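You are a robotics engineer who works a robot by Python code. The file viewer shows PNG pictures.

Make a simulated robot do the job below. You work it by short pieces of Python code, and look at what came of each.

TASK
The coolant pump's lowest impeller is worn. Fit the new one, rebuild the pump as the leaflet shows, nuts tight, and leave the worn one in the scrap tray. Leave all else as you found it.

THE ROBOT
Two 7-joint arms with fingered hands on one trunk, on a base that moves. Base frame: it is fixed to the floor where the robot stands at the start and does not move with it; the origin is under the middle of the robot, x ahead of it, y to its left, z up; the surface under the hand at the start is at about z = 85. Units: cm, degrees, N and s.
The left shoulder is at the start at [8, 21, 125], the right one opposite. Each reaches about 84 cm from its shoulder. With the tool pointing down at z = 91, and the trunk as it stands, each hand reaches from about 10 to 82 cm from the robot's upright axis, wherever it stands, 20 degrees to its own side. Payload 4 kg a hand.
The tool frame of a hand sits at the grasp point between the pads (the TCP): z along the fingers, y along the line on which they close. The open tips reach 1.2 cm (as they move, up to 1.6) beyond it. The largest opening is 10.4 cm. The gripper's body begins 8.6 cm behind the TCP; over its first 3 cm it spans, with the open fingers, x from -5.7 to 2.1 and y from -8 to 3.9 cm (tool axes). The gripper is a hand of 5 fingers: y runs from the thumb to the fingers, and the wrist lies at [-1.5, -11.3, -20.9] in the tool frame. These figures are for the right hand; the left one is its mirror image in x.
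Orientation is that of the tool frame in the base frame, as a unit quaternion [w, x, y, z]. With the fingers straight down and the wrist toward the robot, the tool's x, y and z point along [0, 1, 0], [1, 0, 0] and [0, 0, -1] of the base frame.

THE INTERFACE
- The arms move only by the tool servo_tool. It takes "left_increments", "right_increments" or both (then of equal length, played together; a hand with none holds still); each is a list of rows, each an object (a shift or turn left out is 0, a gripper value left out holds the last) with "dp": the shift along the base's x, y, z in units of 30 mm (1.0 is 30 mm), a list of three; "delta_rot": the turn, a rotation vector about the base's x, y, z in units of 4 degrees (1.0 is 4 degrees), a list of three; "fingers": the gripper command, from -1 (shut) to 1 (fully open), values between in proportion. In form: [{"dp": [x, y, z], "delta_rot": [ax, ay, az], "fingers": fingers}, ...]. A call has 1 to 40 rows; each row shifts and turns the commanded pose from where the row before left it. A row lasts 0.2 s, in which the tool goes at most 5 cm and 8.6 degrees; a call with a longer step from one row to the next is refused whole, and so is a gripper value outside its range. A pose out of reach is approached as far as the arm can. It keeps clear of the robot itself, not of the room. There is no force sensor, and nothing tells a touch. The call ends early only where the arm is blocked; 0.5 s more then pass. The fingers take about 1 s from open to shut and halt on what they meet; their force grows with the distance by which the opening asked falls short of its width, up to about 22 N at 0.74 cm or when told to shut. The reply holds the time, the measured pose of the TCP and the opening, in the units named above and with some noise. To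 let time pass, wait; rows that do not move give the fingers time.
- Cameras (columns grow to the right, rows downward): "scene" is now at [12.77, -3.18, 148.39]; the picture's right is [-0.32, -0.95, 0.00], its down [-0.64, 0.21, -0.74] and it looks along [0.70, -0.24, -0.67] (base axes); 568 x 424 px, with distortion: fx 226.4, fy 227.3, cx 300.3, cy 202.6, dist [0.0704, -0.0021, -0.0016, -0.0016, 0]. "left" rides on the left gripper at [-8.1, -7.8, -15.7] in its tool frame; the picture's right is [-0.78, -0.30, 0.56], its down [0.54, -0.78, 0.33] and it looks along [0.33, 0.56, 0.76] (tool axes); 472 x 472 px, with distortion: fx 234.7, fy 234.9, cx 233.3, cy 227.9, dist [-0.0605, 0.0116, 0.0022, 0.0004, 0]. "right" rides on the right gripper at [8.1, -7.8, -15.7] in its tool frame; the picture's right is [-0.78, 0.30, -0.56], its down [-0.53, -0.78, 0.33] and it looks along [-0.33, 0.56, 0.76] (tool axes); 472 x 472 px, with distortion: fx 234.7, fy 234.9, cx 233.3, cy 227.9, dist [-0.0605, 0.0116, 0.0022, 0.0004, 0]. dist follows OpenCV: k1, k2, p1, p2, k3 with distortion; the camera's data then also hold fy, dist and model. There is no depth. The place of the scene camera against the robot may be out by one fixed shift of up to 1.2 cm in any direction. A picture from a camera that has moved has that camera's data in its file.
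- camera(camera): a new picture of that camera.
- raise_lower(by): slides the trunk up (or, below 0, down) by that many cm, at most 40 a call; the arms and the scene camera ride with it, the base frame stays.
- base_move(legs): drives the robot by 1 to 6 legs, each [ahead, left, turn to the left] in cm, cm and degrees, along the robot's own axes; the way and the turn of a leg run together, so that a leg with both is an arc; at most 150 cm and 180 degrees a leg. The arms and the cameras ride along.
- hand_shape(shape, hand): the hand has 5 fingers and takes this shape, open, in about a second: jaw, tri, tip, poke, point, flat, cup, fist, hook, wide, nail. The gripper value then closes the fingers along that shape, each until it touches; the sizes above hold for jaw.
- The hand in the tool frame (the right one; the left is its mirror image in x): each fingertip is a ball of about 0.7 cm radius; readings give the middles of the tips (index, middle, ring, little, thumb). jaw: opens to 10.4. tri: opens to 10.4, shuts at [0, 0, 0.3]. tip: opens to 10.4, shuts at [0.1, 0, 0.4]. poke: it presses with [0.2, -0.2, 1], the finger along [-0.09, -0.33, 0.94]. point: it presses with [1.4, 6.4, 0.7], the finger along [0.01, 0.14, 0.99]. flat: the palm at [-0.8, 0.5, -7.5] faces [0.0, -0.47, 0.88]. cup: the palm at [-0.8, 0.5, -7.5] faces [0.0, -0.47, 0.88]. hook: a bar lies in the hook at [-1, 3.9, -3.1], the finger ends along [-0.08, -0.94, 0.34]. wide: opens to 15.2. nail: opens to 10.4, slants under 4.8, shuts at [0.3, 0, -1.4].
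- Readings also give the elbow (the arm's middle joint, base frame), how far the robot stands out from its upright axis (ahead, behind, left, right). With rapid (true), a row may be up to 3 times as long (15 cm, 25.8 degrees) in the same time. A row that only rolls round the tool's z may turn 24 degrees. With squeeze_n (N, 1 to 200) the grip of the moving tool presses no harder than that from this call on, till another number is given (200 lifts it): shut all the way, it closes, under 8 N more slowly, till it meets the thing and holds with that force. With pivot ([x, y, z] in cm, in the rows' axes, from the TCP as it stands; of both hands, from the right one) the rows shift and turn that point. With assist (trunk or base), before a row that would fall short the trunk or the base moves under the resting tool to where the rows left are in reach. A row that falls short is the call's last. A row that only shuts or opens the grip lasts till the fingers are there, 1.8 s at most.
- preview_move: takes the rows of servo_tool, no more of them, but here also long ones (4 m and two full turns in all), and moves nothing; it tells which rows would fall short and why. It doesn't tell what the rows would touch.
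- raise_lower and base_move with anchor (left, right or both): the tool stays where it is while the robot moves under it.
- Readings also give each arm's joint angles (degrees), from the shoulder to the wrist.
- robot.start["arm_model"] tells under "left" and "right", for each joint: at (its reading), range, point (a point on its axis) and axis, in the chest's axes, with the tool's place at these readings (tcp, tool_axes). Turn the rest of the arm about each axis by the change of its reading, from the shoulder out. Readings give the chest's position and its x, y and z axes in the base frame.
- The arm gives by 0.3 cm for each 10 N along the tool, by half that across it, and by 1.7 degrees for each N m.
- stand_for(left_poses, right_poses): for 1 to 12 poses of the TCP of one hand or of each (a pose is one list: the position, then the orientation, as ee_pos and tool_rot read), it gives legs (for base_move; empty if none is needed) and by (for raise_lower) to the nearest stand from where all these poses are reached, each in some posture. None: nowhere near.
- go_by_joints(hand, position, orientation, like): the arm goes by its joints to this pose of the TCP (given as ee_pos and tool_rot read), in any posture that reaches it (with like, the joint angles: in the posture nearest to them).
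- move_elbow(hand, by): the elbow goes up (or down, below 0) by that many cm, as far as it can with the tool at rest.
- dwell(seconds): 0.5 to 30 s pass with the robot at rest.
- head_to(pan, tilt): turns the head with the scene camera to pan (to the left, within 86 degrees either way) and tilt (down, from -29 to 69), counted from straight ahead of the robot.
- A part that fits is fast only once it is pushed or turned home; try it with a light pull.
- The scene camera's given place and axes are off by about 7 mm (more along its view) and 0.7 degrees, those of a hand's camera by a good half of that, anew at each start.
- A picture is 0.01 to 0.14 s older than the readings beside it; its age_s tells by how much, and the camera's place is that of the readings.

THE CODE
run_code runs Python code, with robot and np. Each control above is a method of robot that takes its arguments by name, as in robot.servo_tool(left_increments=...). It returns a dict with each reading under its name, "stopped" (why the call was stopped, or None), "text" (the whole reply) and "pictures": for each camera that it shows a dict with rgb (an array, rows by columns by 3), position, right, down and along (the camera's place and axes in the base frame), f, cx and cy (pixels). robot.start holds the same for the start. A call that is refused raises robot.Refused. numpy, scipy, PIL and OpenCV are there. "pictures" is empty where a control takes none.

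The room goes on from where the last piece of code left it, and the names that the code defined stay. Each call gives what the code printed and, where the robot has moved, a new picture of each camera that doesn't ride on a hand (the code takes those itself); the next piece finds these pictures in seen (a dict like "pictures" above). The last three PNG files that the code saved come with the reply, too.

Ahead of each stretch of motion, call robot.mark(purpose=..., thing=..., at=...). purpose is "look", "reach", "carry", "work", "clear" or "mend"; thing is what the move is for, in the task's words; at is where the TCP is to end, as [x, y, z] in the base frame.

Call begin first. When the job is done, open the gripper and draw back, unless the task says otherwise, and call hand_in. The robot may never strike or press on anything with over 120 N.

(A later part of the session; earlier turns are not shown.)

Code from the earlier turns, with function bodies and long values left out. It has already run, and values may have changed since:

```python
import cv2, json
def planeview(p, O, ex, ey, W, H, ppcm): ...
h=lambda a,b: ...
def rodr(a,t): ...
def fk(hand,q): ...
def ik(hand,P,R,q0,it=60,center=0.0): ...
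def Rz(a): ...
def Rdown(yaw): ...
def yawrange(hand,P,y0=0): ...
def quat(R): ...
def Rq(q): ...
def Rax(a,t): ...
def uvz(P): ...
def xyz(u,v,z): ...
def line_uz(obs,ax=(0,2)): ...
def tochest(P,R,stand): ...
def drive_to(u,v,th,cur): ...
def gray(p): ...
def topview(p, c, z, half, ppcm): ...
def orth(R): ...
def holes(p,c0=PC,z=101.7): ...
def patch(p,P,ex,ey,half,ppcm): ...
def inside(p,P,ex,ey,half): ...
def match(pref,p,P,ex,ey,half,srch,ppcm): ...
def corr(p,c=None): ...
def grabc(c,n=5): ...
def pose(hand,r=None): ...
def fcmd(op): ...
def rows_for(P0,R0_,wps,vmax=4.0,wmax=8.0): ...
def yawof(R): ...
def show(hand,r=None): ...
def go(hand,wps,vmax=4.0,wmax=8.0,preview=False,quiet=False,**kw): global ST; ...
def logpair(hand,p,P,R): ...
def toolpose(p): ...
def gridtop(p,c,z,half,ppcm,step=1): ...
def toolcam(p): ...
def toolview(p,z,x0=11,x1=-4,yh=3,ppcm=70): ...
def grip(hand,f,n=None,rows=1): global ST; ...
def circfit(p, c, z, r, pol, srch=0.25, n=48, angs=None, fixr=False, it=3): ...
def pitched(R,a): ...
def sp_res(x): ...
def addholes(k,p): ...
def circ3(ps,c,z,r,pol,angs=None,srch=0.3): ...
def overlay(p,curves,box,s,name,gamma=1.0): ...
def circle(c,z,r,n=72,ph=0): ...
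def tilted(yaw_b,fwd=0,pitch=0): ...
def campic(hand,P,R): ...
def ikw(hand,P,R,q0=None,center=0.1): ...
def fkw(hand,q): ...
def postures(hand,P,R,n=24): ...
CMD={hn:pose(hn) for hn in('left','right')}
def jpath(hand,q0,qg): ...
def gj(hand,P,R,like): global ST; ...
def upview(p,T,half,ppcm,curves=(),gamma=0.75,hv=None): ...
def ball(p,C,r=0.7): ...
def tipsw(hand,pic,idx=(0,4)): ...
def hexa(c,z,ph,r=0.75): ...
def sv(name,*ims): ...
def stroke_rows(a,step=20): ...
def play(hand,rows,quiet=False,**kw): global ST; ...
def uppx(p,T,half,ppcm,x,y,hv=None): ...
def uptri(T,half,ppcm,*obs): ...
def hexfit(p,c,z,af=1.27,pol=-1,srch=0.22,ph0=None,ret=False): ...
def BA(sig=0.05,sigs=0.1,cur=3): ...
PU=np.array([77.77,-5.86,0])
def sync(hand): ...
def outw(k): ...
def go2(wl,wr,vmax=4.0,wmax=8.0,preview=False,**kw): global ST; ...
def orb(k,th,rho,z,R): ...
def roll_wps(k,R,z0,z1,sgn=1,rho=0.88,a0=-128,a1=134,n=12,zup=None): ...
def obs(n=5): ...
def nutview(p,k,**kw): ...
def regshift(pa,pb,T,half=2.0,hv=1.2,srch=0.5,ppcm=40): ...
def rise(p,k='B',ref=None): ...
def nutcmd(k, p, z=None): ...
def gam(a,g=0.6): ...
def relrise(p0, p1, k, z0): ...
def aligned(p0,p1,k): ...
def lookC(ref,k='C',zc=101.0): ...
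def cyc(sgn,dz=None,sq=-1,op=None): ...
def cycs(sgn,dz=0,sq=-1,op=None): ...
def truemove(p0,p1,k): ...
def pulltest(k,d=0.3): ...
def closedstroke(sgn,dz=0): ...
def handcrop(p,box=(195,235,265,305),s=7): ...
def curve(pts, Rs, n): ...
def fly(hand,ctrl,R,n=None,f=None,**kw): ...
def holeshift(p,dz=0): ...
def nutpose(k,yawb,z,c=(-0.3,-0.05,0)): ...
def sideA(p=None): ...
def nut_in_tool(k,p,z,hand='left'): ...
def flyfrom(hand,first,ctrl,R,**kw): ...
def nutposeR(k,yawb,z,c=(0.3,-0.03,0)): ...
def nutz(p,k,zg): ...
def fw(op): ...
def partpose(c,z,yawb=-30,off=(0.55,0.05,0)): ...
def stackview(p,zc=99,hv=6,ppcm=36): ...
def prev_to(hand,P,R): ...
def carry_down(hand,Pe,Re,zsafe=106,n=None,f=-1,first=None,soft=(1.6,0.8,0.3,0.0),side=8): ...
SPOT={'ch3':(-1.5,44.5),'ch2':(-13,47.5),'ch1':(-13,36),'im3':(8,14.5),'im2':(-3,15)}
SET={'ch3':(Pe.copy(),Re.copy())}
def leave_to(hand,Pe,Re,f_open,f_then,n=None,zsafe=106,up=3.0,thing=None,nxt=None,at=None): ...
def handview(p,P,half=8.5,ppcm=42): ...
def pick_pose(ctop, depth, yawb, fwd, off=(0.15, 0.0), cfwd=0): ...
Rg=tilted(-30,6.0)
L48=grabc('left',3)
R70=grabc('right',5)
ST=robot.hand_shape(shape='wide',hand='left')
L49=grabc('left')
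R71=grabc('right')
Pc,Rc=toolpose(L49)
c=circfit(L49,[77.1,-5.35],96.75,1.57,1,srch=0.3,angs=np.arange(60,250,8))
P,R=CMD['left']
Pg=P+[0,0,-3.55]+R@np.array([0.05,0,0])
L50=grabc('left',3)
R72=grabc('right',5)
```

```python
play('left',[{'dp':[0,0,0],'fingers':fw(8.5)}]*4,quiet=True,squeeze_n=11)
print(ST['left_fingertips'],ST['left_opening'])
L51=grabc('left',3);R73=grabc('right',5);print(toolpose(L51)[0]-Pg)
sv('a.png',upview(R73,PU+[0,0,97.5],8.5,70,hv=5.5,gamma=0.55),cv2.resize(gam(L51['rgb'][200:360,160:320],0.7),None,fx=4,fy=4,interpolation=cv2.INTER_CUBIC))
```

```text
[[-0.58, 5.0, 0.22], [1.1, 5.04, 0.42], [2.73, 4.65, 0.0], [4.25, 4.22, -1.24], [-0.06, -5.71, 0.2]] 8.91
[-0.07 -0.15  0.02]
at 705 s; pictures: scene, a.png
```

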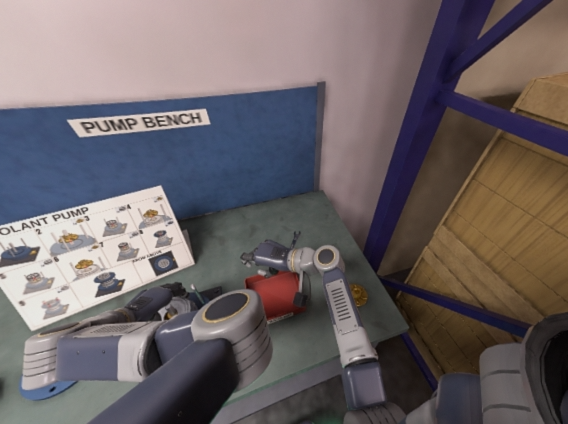

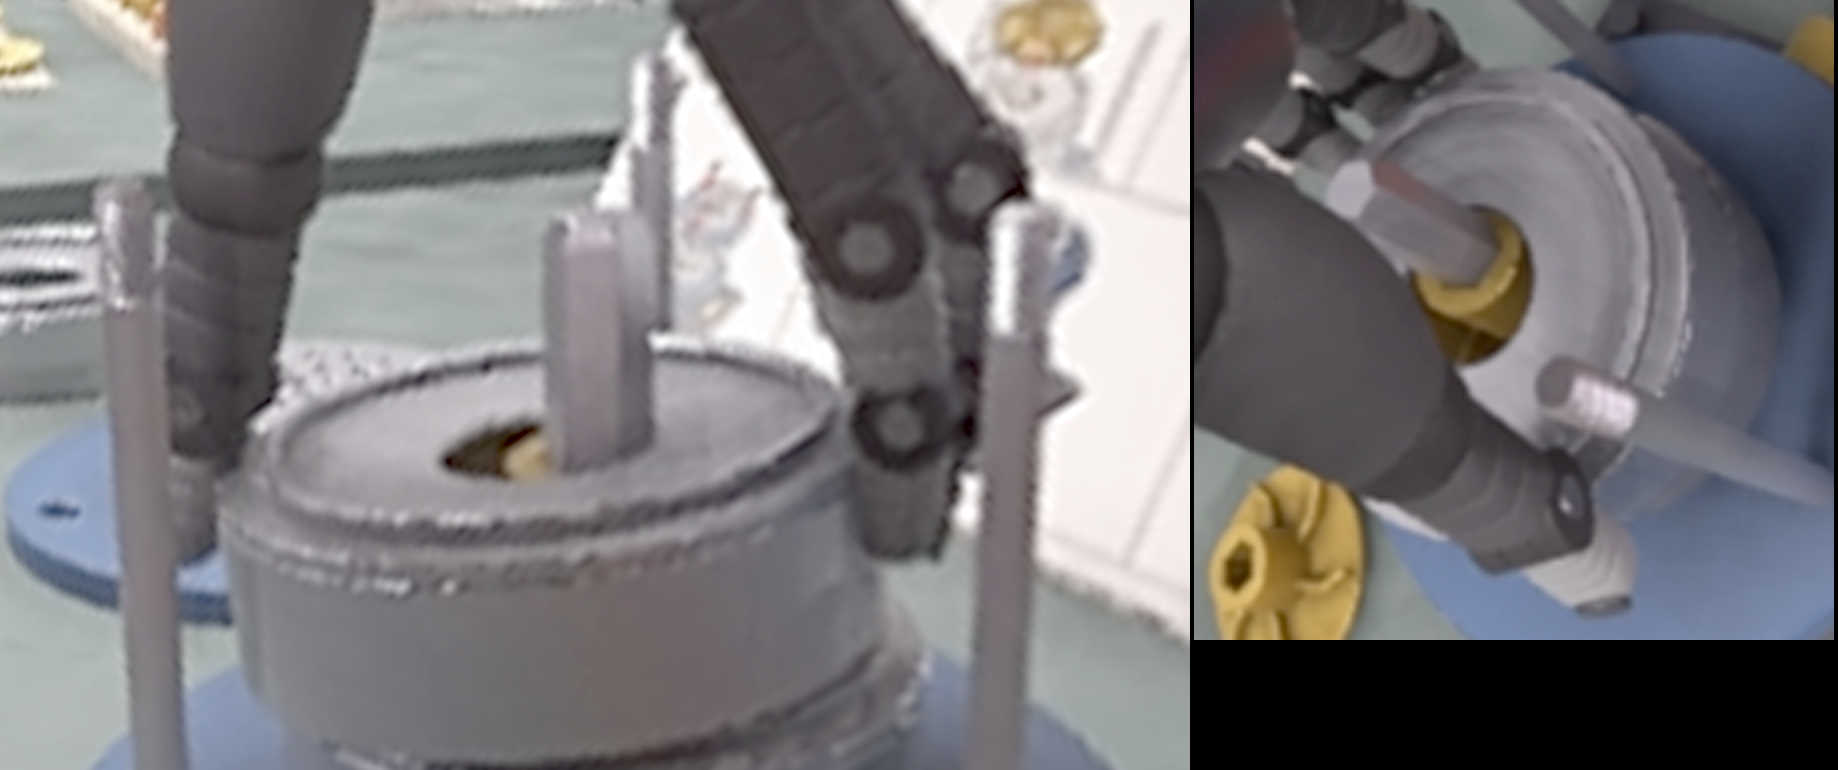

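```python
P,R=CMD['left']
play('left',[{'dp':[0,0,0],'fingers':fw(9.9)}]*1,quiet=True)
go('left',[(P+R@np.array([0,-0.38,0]),R,fw(9.9)),(P+R@np.array([0,-0.38,0]),R,fw(9.9))],quiet=True)
print(ST['left_fingertips'],ST['left_opening'])
play('left',[{'dp':[0,0,0],'fingers':fw(8.3)}]*6,quiet=True,squeeze_n=200)
print(ST['left_fingertips'],ST['left_opening'])
L52=grabc('left',3);R74=grabc('right',5);print(toolpose(L52)[0]-Pg)
sv('a.png',upview(R74,PU+[0,0,97.5],8.5,70,hv=5.5,gamma=0.55),cv2.resize(gam(L52['rgb'][200:360,160:320],0.7),None,fx=4,fy=4,interpolation=cv2.INTER_CUBIC))
```

```text
[[-0.63, 5.56, 0.23], [1.1, 5.62, 0.41], [2.81, 5.15, 0.0], [4.25, 4.59, -1.4], [-0.09, -5.8, 0.24]] 9.89
[[-0.76, 5.27, 0.25], [1.15, 5.4, 0.4], [2.83, 4.86, 0.09], [4.29, 4.71, -1.38], [-0.09, -5.27, 0.4]] 9.27
[-0.4   0.14  0.05]
at 709 s; pictures: scene, a.png
```

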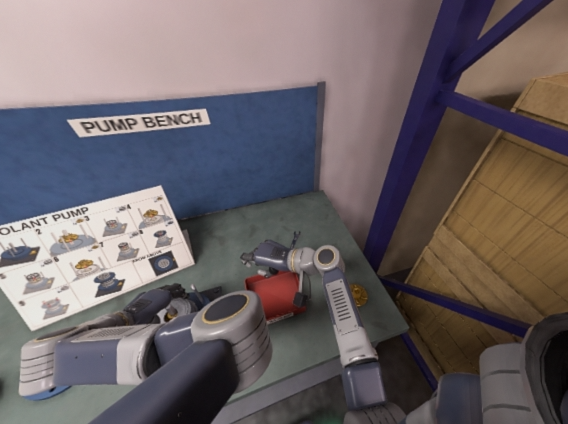

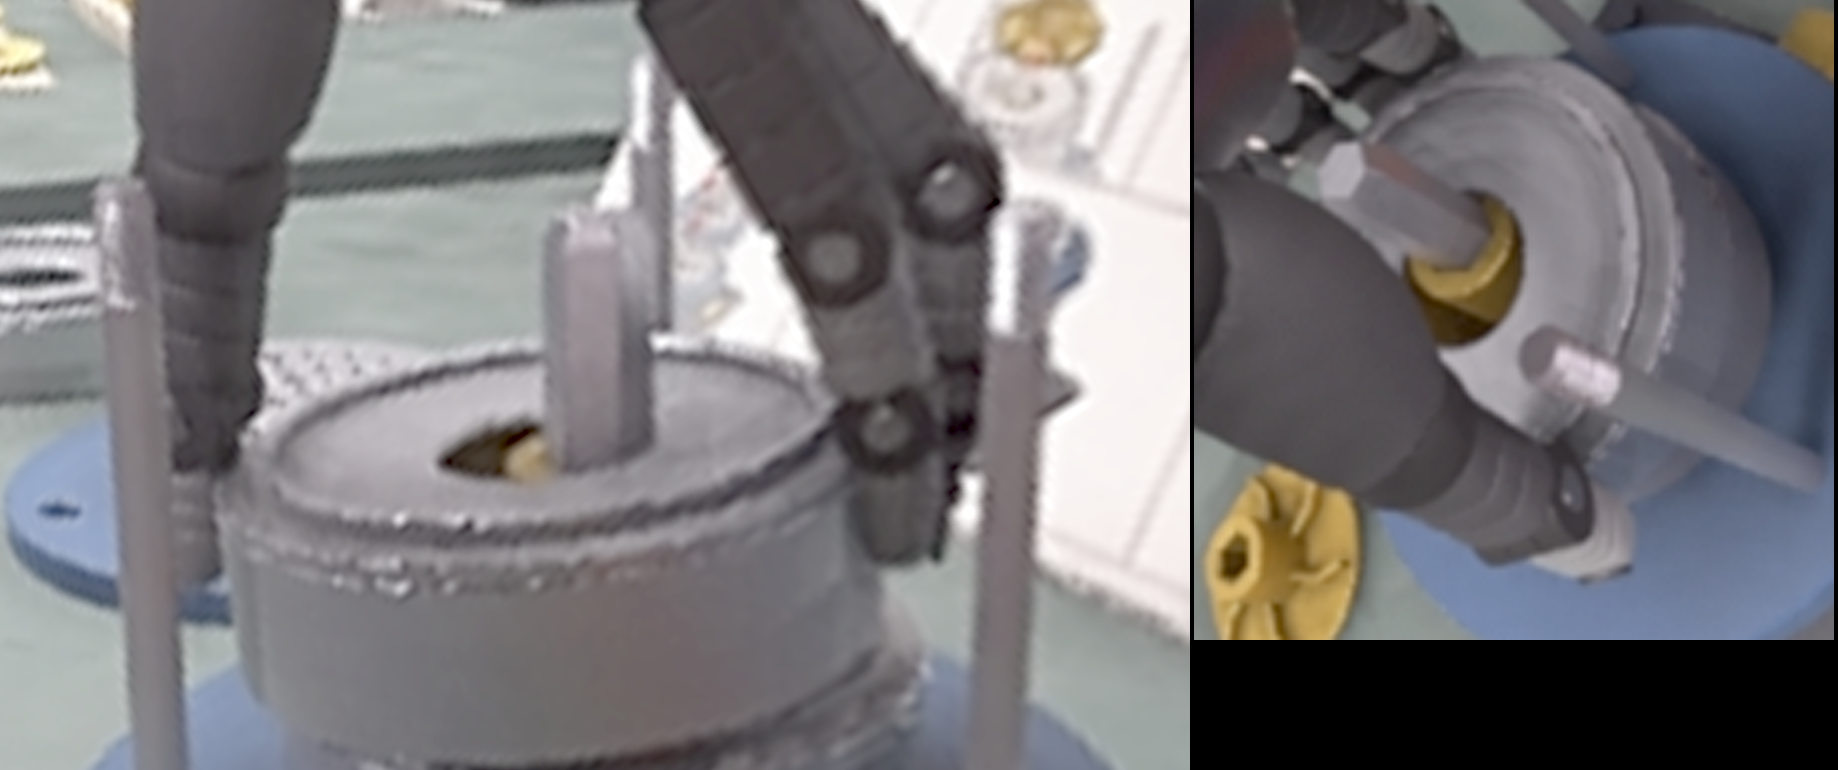

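```python
P,R=CMD['left'];FG=fw(8.3)
robot.mark(purpose='carry',thing='middle chamber',at=[float(a) for a in xyz(*SPOT['ch2'],86.9)])
yy=tilted(-30)[:,1]
go('left',[(P+[0,0,0.6]+0.05*yy,R,FG,0.3),(P+[0,0,1.5]+0.6*yy,tilted(-30,3),FG,0.4)],quiet=True)
print(ST['left_fingertips'],ST['left_opening'])
L53=grabc('left',3);R75=grabc('right',5)
sv('a.png',upview(R75,PU+[0,0,98.5],8.5,70,hv=5.5,gamma=0.55),cv2.resize(gam(L53['rgb'][200:360,160:320],0.7),None,fx=4,fy=4,interpolation=cv2.INTER_CUBIC))
```

```text
[[-0.62, 4.69, 0.33], [1.13, 5.01, 0.41], [2.69, 4.51, -0.04], [4.29, 4.71, -1.38], [0.02, -5.02, 0.46]] 8.89
at 710 s; pictures: scene, a.png
```

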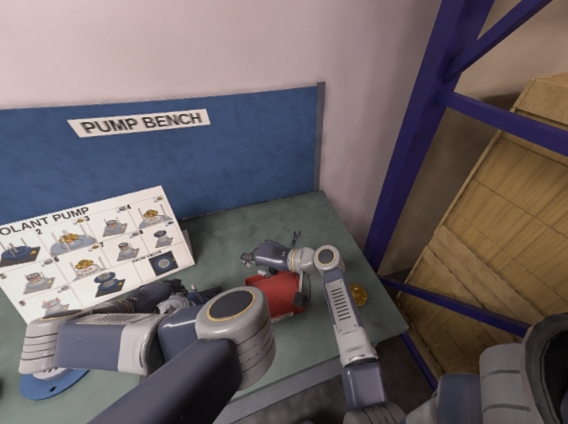

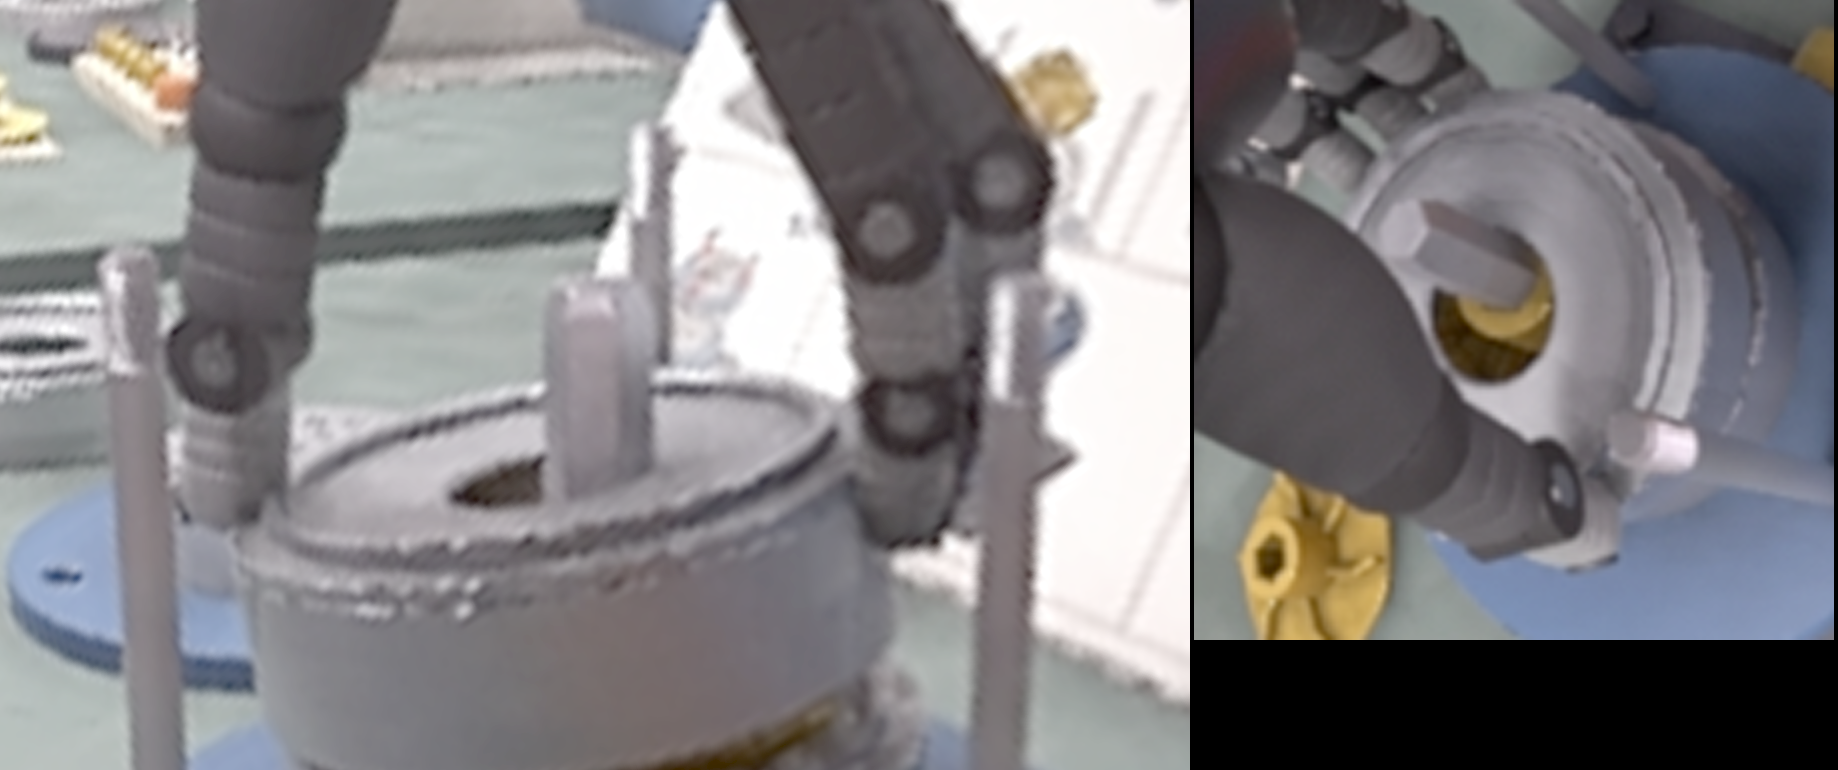

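```python
P,R=CMD['left']
robot.mark(purpose='mend',thing='middle chamber',at=[float(a) for a in P+[0,0,-1.5]])
go('left',[(P+[0,0,-0.4],R,fw(9.2)),(P+[0,0,-0.4],R,fw(11)),(P+[0,0,-0.4],R,fw(11)),(P+[0,0,-0.4],R,fw(11)),(P+[0,0,2.0],tilted(-30,4.3),fw(11),1.3)],quiet=True)
ST=robot.hand_shape(shape='tri',hand='left');print(ST['left_fingertips'])
L54=grabc('left');R76=grabc('right');Pc,Rc=toolpose(L54);print(Pc,Pc-CMD['left'][0])
c=circfit(L54,[77.1,-5.3],96.75,1.57,1,srch=0.35,angs=np.arange(60,250,8));print(c,Rc.T@(c[0]-Pc))
sv('a.png',upview(R76,PU+[0,0,98],9,50,hv=6,gamma=0.6),gam(gridtop(L54,PU,96.75,7,55),0.8))
```

```text
[[-0.94, 5.94, 0.32], [0.94, 6.01, 0.39], [2.58, -0.66, -5.28], [3.74, -0.93, -5.75], [0.02, -6.03, 0.13]]
[77.16 -5.68 99.28] [-0.26 -0.02 -0.12]
(array([77.26, -4.97, 96.75]), np.float64(1.5747985280133192), np.float64(0.010404590625118448), 24) [ 0.58 -0.62  2.49]
at 716 s; pictures: scene, a.png
```

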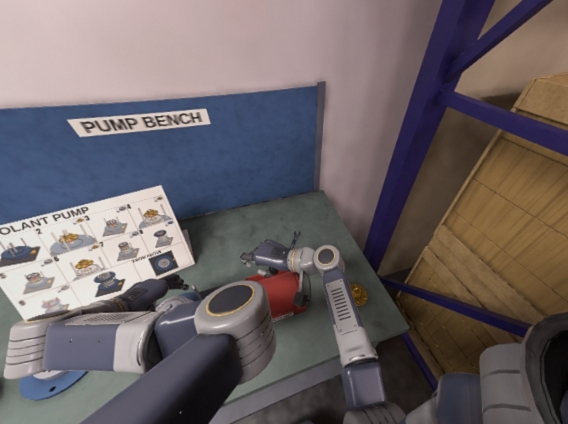

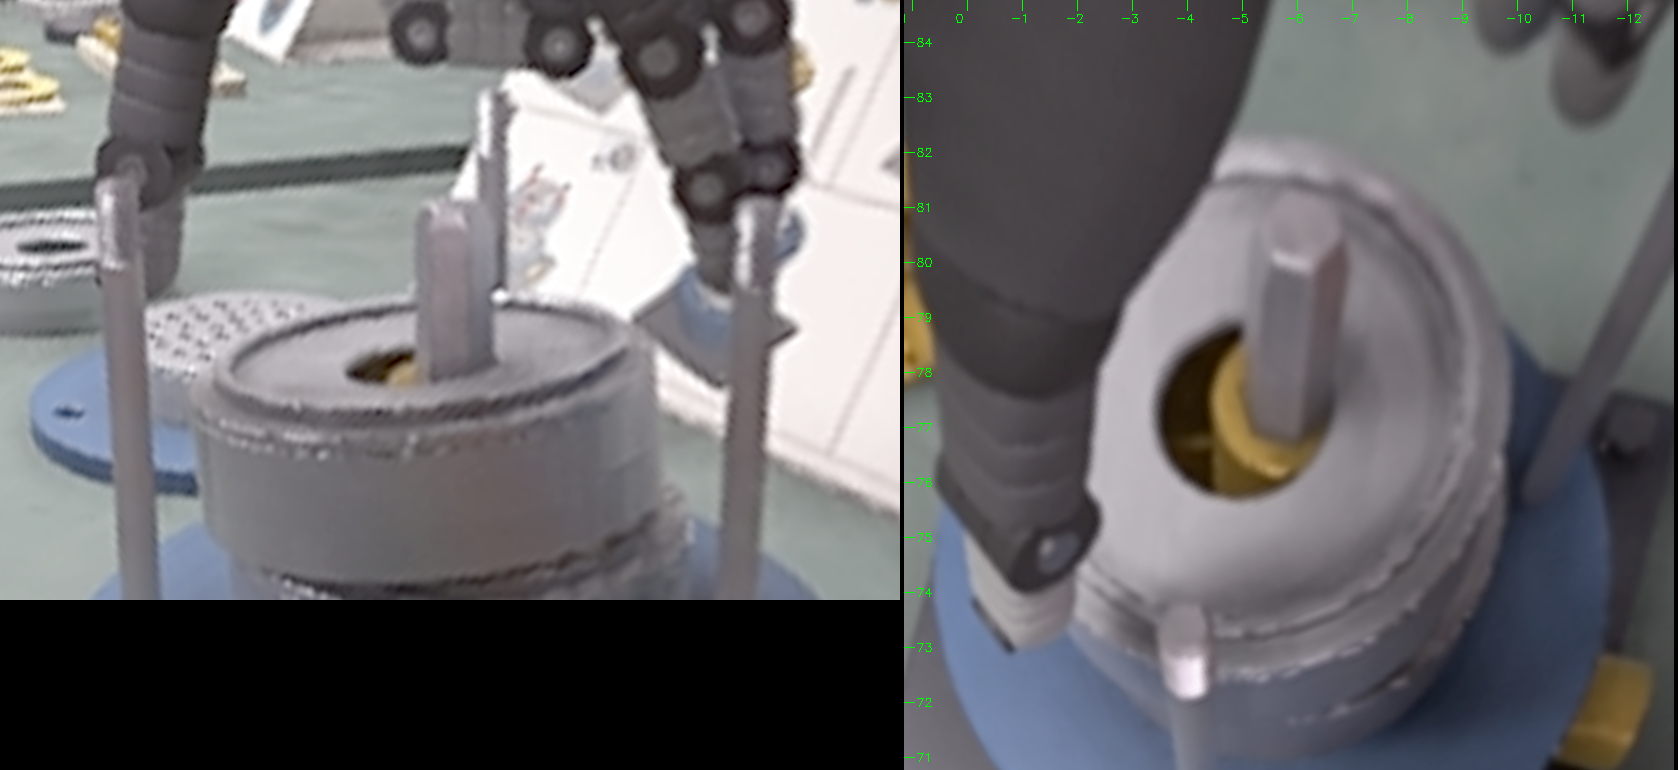

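```python
dcam=Pc-CMD['left'][0]
Pg,Rg=pick_pose([77.26,-4.97,96.75],1.05,-30,4.0,off=(0.45,0.03),cfwd=5.5)
Pg=Pg-dcam
go('left',[(Pg+[0,0,2.6],Rg,1.0),(Pg+[0,0,1.6],Rg,1.0),(Pg,Rg,1.0,0.8)],quiet=True)
print(ST['left_fingertips'])
grip('left',-1,200)
play('left',[{'dp':[0,0,0],'fingers':-1.0}]*3,quiet=True)
print(ST['left_fingertips'],ST['left_opening'])
R77=grabc('right',3)
Pn,Rn=pick_pose([77.64,-5.87,96.4],1.05,-30,-1.5,off=(0.45,0.2))
Pn=Pn-dcam
go('left',[(Pg+[0,0,0.05],tilted(-30,1.5),-1),(Pg+[0,0,0.05],Rn,-1),(Pn*[1,1,0]+[0,0,Pg[2]],Rn,-1,0.3),(Pn,Rn,-1,0.2)],quiet=True)
print(ST['left_fingertips'],ST['left_opening'])
L55=grabc('left',3);R78=grabc('right',5);print(toolpose(L55)[0]-Pn)
sv('a.png',np.vstack([upview(p,PU+[0,0,96.5],8.5,55,hv=4.5,gamma=0.55) for p in (R77,R78)]),cv2.resize(gam(L55['rgb'][190:360,160:330],0.7),None,fx=4,fy=4,interpolation=cv2.INTER_CUBIC))
```

```text
[[-0.94, 5.94, 0.32], [0.77, 5.81, 0.43], [2.57, -0.78, -5.55], [3.62, -0.82, -6.16], [0.04, -5.94, 0.09]]
left t 720.6 P [77.28 -5.39 95.5 ] err [ 0.03 -0.07 -0.32] yaw -45.0 rerr [-0.31 -0.09 -0.04] open 8.69 q [-42.6, 63.2, 114.3, 96.6, -17.0, -80.1, -106.4]  
[-0.92, 5.17, 0.39] [0.04, -5.01, 0.31]
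[[-0.92, 5.17, 0.39], [0.9, 5.45, 0.41], [2.45, -0.52, -6.52], [3.72, -0.64, -7.02], [0.04, -5.01, 0.31]] 8.69
[[-0.92, 5.17, 0.39], [0.9, 5.45, 0.41], [2.51, -0.44, -6.58], [3.76, -0.47, -7.08], [-0.09, -4.98, 0.34]] 8.67
[-0.09 -0.23  0.07]
at 723 s; pictures: scene, a.png
```

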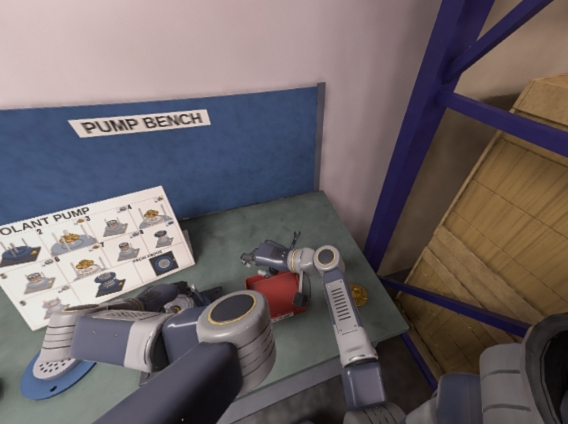

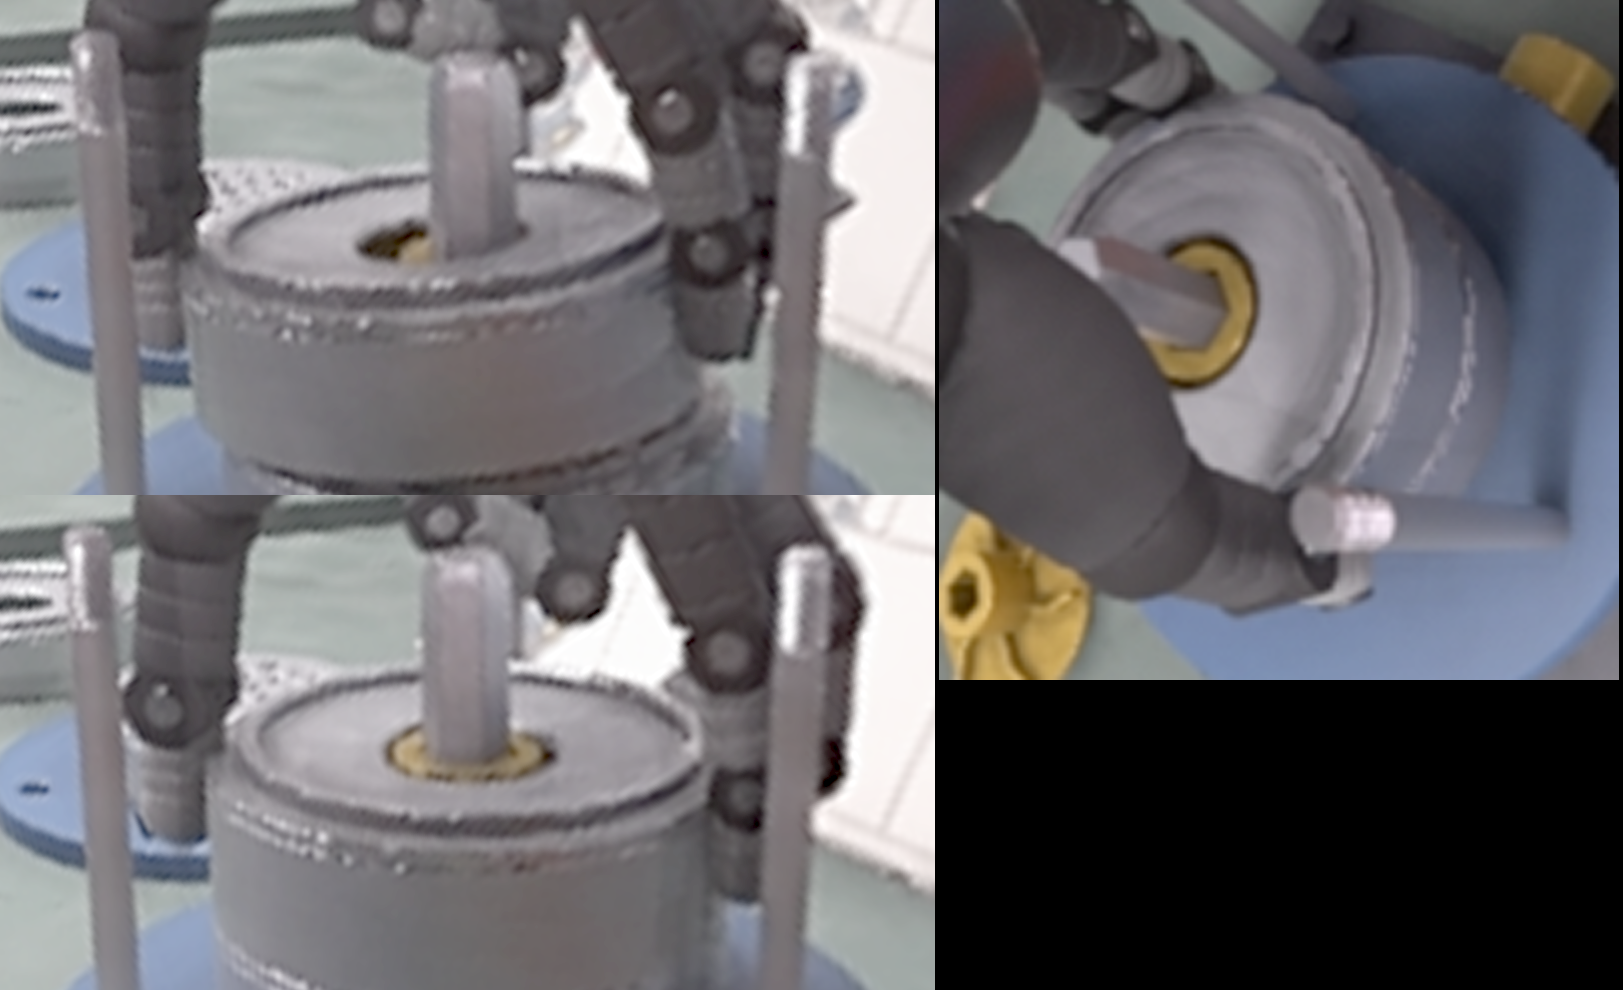

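```python
Pc,Rc=toolpose(L55);c=circfit(L55,PU,96.4,1.59,1,srch=0.25,angs=np.arange(170,330,8));print(c,Rc.T@(c[0]-Pc))
P,R=CMD['left']
Pe,Re=pick_pose(xyz(*SPOT['ch2'],87.85),1.05,20,-1.5,off=(0.5,0.25))
robot.mark(purpose='carry',thing='middle chamber',at=[float(a) for a in Pe])
go('left',[(P+[0,0,0.6],R,-1,0.3),(P+[0,0,1.8],R,-1,0.6),(P+[0,0,3.6],R,-1,0.9)],quiet=True)
print(ST['left_fingertips'],ST['left_opening'])
L56=grabc('left',3);R79=grabc('right',3)
sv('a.png',upview(R79,PU+[0,0,99],8.5,55,hv=6,gamma=0.55),cv2.resize(gam(L56['rgb'][190:360,160:330],0.7),None,fx=4,fy=4,interpolation=cv2.INTER_CUBIC))
```

```text
(array([77.89, -6.05, 96.4 ]), np.float64(1.6010843713181628), np.float64(0.006395125464664919), 20) [ 0.53  0.22 -0.86]
[[-0.92, 5.17, 0.39], [0.9, 5.45, 0.41], [2.51, -0.44, -6.58], [3.76, -0.47, -7.08], [-0.02, -5.02, 0.23]] 8.66
at 725 s; pictures: scene, a.png
```

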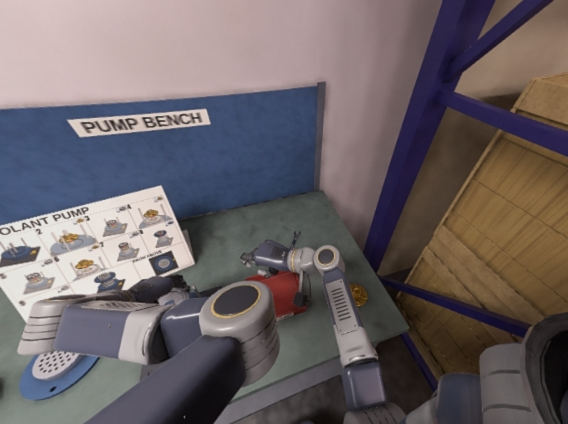

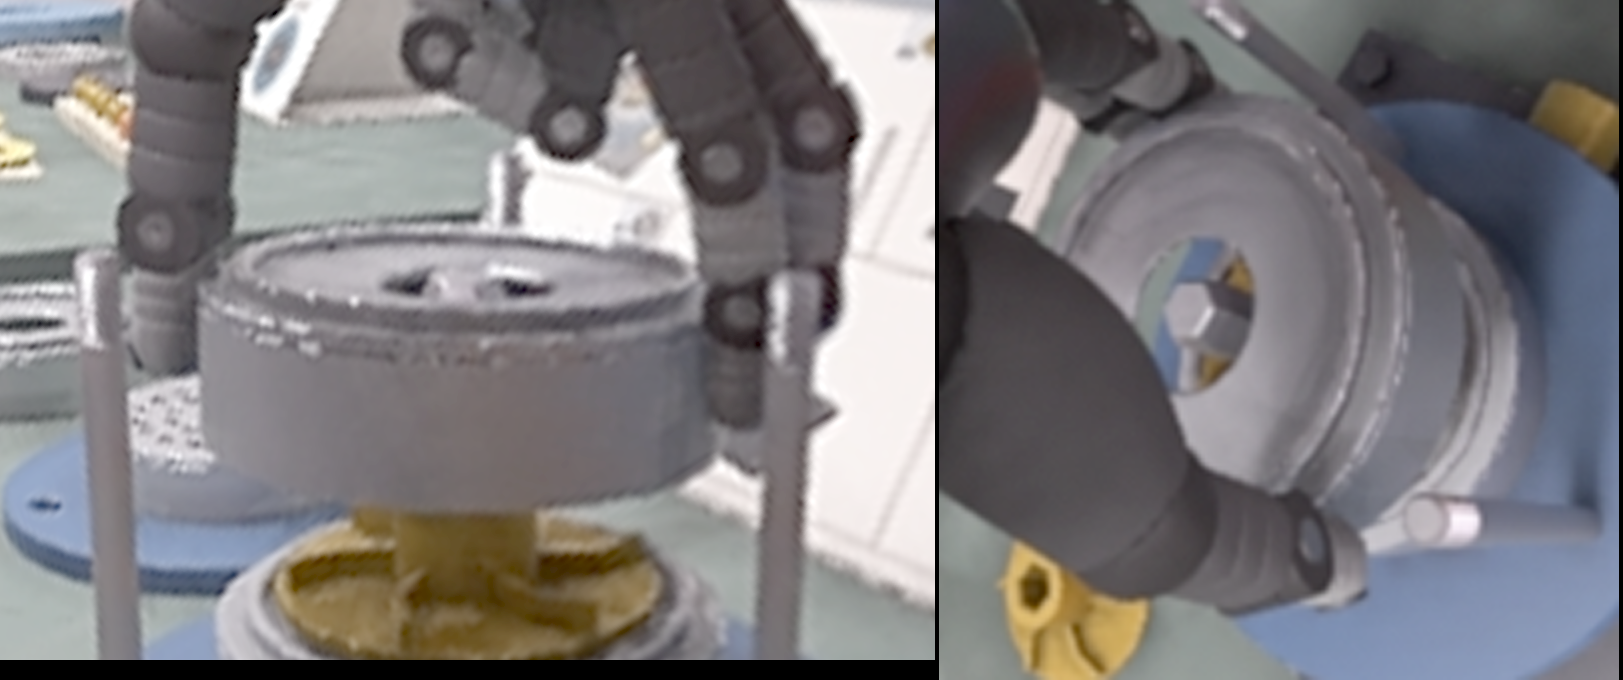

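```python
P,R=CMD['left']
Pe[2]=86.95
w=carry_down('left',Pe,Re,n=24,first=[(P+[0,0,2.4],R,-1,1.2),(P*[1,1,0]+[0,0,104.6],R,-1,1.6)])
go('left',w)
print(ST['left_fingertips'])
L57=grabc('left',3);print(toolpose(L57)[0]-Pe)
SET['ch2']=(Pe.copy(),Re.copy())
assert ST['left_opening']>8.3
def release(hand,f,thing,up=3.0,wait=2):
    P,R=CMD[hand]
    robot.mark(purpose='clear',thing=thing,at=[float(a) for a in P+[0,0,up]])
    go(hand,[(P,R,f)],quiet=True)
    for i in range(3):
        tp=np.array(ST[hand+'_fingertips'])
        want=(f+1)/2*10.4
        if tp[0,1]-tp[4,1]>want+1.4-0.45:break
        play(hand,[{'dp':[0,0,0],'fingers':float(f)}]*wait,quiet=True)
    print('released',tp[[0,1,4]].tolist())
def leave_path(hand,Pe,Re,f_open,f_then,n=None,zsafe=106,up=3.0):
    P,R=CMD[hand]
    w=flyfrom(hand,[(P+[0,0,1.0],R,f_open),(P+[0,0,up],R,f_open)],[P*[1,1,0]+[0,0,zsafe+1],(0.75*Pe+0.25*P)*[1,1,0]+[0,0,zsafe+5],Pe+[0,0,4],Pe],Re,n=n,f=f_then)
    w[2]=(w[2][0],w[2][1],f_open)
    return w
release('left',1.0,'middle chamber')
Pe,Re=partpose(PU,102.4,-30,off=(0.0,0.1,0));Pe=Pe+[0.05,0,0]
robot.mark(purpose='reach',thing='middle impeller',at=[float(a) for a in Pe*[1,1,0]+[0,0,96.2]])
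w=leave_path('left',Pe,Re,1.0,fcmd(5.0),n=19)+[(Pe-[0,0,1.5],Re,fcmd(5)),(Pe-[0,0,3.0],Re,fcmd(5)),(Pe-[0,0,3.8],Re,fcmd(5))]
go('left',w)
L58=grabc('left');R80=grabc('right',3);Pc,Rc=toolpose(L58);print(Pc-CMD['left'][0])
sv('a.png',gam(gridtop(L58,PU,96.45,6,70),0.8),cv2.resize(gam(L57['rgb'][150:400,130:380],0.7),None,fx=3,fy=3,interpolation=cv2.INTER_CUBIC))
```

```text
left t 732.1 P [77.74 43.04 86.95] err [0.08 0.16 0.  ] yaw 4.9 rerr [ 0.56 -0.18 -0.06] open 8.65 q [45.0, 58.3, 94.9, 39.3, -30.8, -57.2, -92.3]  
[[-0.92, 5.17, 0.39], [0.9, 5.45, 0.41], [2.51, -0.44, -6.58], [3.76, -0.47, -7.08], [-0.02, -5.02, 0.23]]
[-0.02  0.1   0.16]
released [[-0.89, 5.87, 0.23], [0.92, 5.9, 0.41], [-0.01, -6.03, 0.05]]
left t 741.4 P [77.64 -5.81 98.66] err [-0.11 -0.02  0.06] yaw -45.0 rerr [0.   0.   0.03] open 4.94 q [-43.5, 67.9, 109.4, 98.5, -26.6, -80.1, -101.0]  
[-0.35  0.14 -0.09]
at 741 s; pictures: scene, a.png
```

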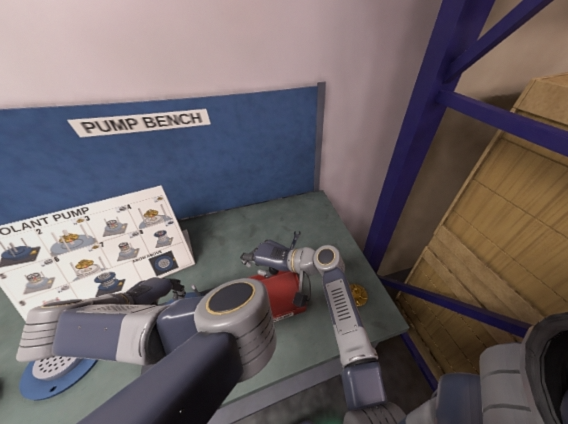

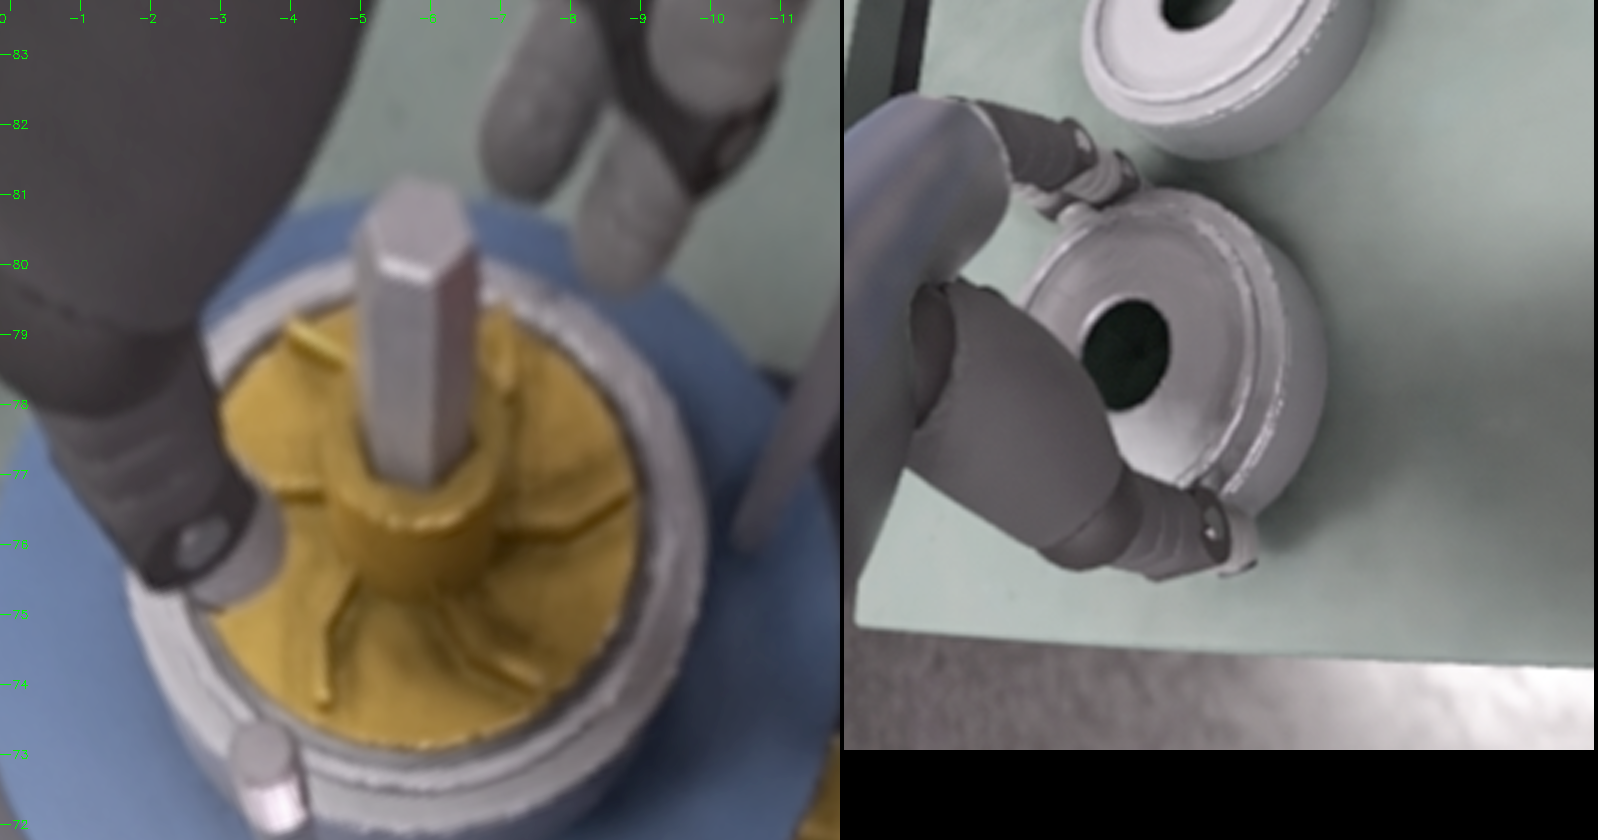

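```python
P,R=CMD['left']
Pg=P.copy();Pg[2]=96.2
go('left',[(Pg+[0,0,1.0],R,fcmd(4.6),2.4),(Pg,R,fcmd(4.2),1.0)],quiet=True)
grip('left',-1,15)
assert 1.8<ST['left_opening']<2.8
L59=grabc('left',3);R81=grabc('right',3);print(toolpose(L59)[0]-Pg)
Pe,Re=partpose(xyz(*SPOT['im2'],0),87.55,-30,off=(0.0,0.1,0))
robot.mark(purpose='carry',thing='middle impeller',at=[float(a) for a in Pe])
go('left',[(Pg+[0,0,0.8],R,-1,0.4),(Pg+[0,0,2.4],R,-1,0.8),(Pg+[0,0,7.2],R,-1,1.2)],quiet=True)
print(ST['left_fingertips'])
L60=grabc('left',3);R82=grabc('right',3)
sv('a.png',upview(R81,PU+[0,0,99],8,45,hv=8,gamma=0.7),upview(R82,PU+[0,0,99],8,45,hv=8,gamma=0.7))
sv('b.png',*[cv2.resize(gam(p['rgb'][200:350,170:330],0.7),None,fx=4,fy=4,interpolation=cv2.INTER_CUBIC) for p in (L59,L60)])
```

```text
left t 743.6 P [77.68 -5.83 96.08] err [-0.07 -0.04 -0.12] yaw -45.0 rerr [0.   0.   0.03] open 2.07 q [-43.4, 65.2, 111.4, 95.4, -23.8, -77.6, -101.6]  
[-0.94, 1.49, 0.44] [0.0, -1.78, 0.15]
[-0.13 -0.25  0.05]
[[-0.94, 1.49, 0.44], [0.96, 1.72, 0.4], [2.59, -0.42, -6.6], [3.65, -0.5, -6.99], [-0.12, -1.78, 0.25]]
at 746 s; pictures: scene, a.png, b.png
```

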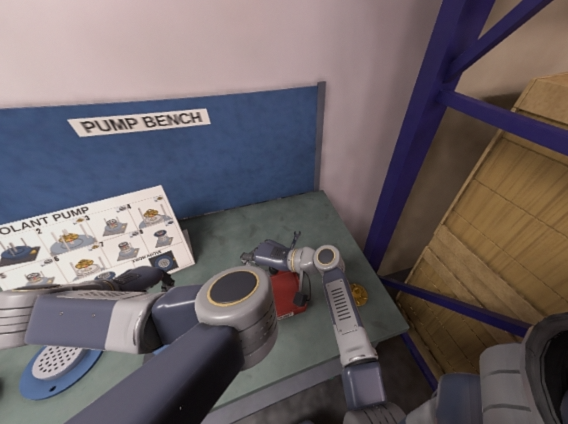

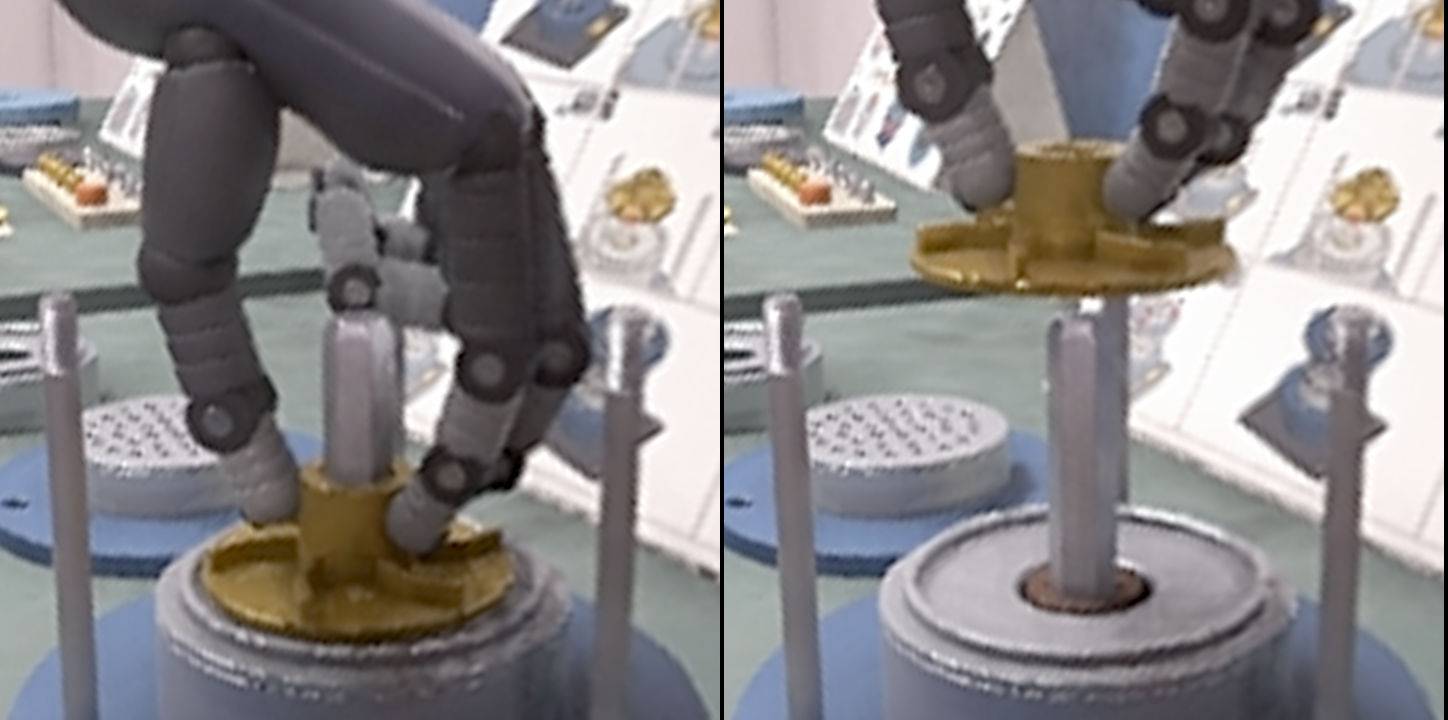

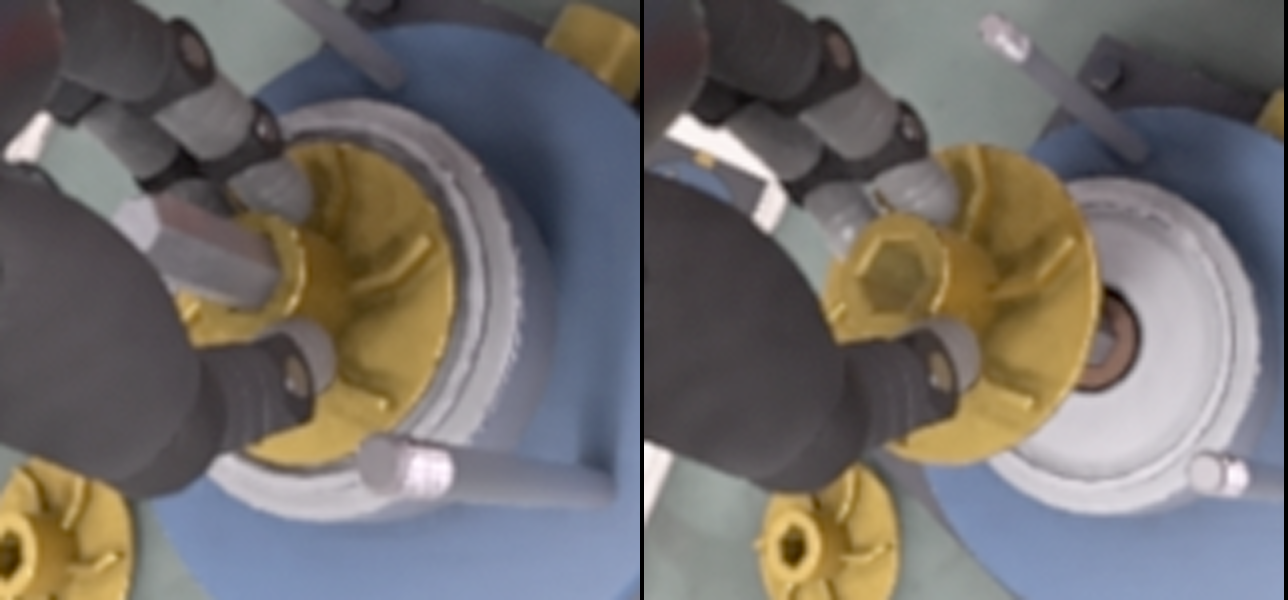

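```python
P,R=CMD['left']
w=carry_down('left',Pe,Re,n=13,first=[(P+[0,0,1.6],R,-1,2.0)],zsafe=105)
go('left',w)
L61=grabc('left',3);print(toolpose(L61)[0]-Pe)
SET['im2']=(Pe.copy(),Re.copy())
assert ST['left_opening']>1.8
release('left',fcmd(4.6),'middle impeller')
Pg,Rg=pick_pose([77.77,-5.86,93.6],0.88,-30,-1.5,off=(0.5,0.12))
Pg=Pg+[0.1,0,0]
robot.mark(purpose='reach',thing='lowest chamber',at=[float(a) for a in Pg])
Pe=Pg*[1,1,0]+[0,0,102.4]
w=leave_path('left',Pe,Rg,fcmd(4.6),1.0,n=11,zsafe=104)+[(Pe-[0,0,2.0],Rg,1.0),(Pe-[0,0,4.2],Rg,1.0),(Pe-[0,0,6.0],Rg,1.0),(Pe-[0,0,6.9],Rg,1.0)]
go('left',w)
print(ST['left_fingertips'])
L62=grabc('left');R83=grabc('right',3);Pc,Rc=toolpose(L62);print(Pc-CMD['left'][0])
c=circfit(L62,PU,93.6,1.59,1,srch=0.3,angs=np.arange(100,290,8));print(c,Rc.T@(c[0]-(Pc-[0,0,CMD['left'][0][2]-Pg[2]])))
sv('a.png',gam(gridtop(L62,PU,93.6,8,50),0.8),upview(R83,PU+[0,0,98],9,46,hv=9,gamma=0.6))
```

```text
left t 750.1 P [79.01  9.41 87.63] err [-0.03 -0.08  0.08] yaw -45.0 rerr [0.   0.   0.03] open 1.91 q [-10.8, 53.8, 108.3, 74.1, -21.1, -80.7, -117.9]  
[-0.22 -0.08 -0.  ]
released [[-0.78, 2.97, 0.4], [0.93, 3.02, 0.37], [0.07, -3.11, 0.26]]
left t 755.8 P [77.47 -6.19 95.5 ] err [ 0.04 -0.06  0.  ] yaw -44.7 rerr [-0.07 -0.16  0.28] open 9.7 q [-44.6, 64.5, 111.3, 94.6, -24.6, -76.0, -100.0]  
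[[-0.93, 5.66, 0.31], [0.97, 5.9, 0.34], [2.5, -0.75, -5.51], [3.69, -0.79, -6.24], [-0.03, -6.04, 0.02]]
[-0.15 -0.   -0.09]
(array([77.72, -5.83, 93.6 ]), np.float64(1.5999704210417949), np.float64(0.0011087405862832966), 24) [ 0.52  0.07 -0.97]
at 757 s; pictures: scene, a.png
```

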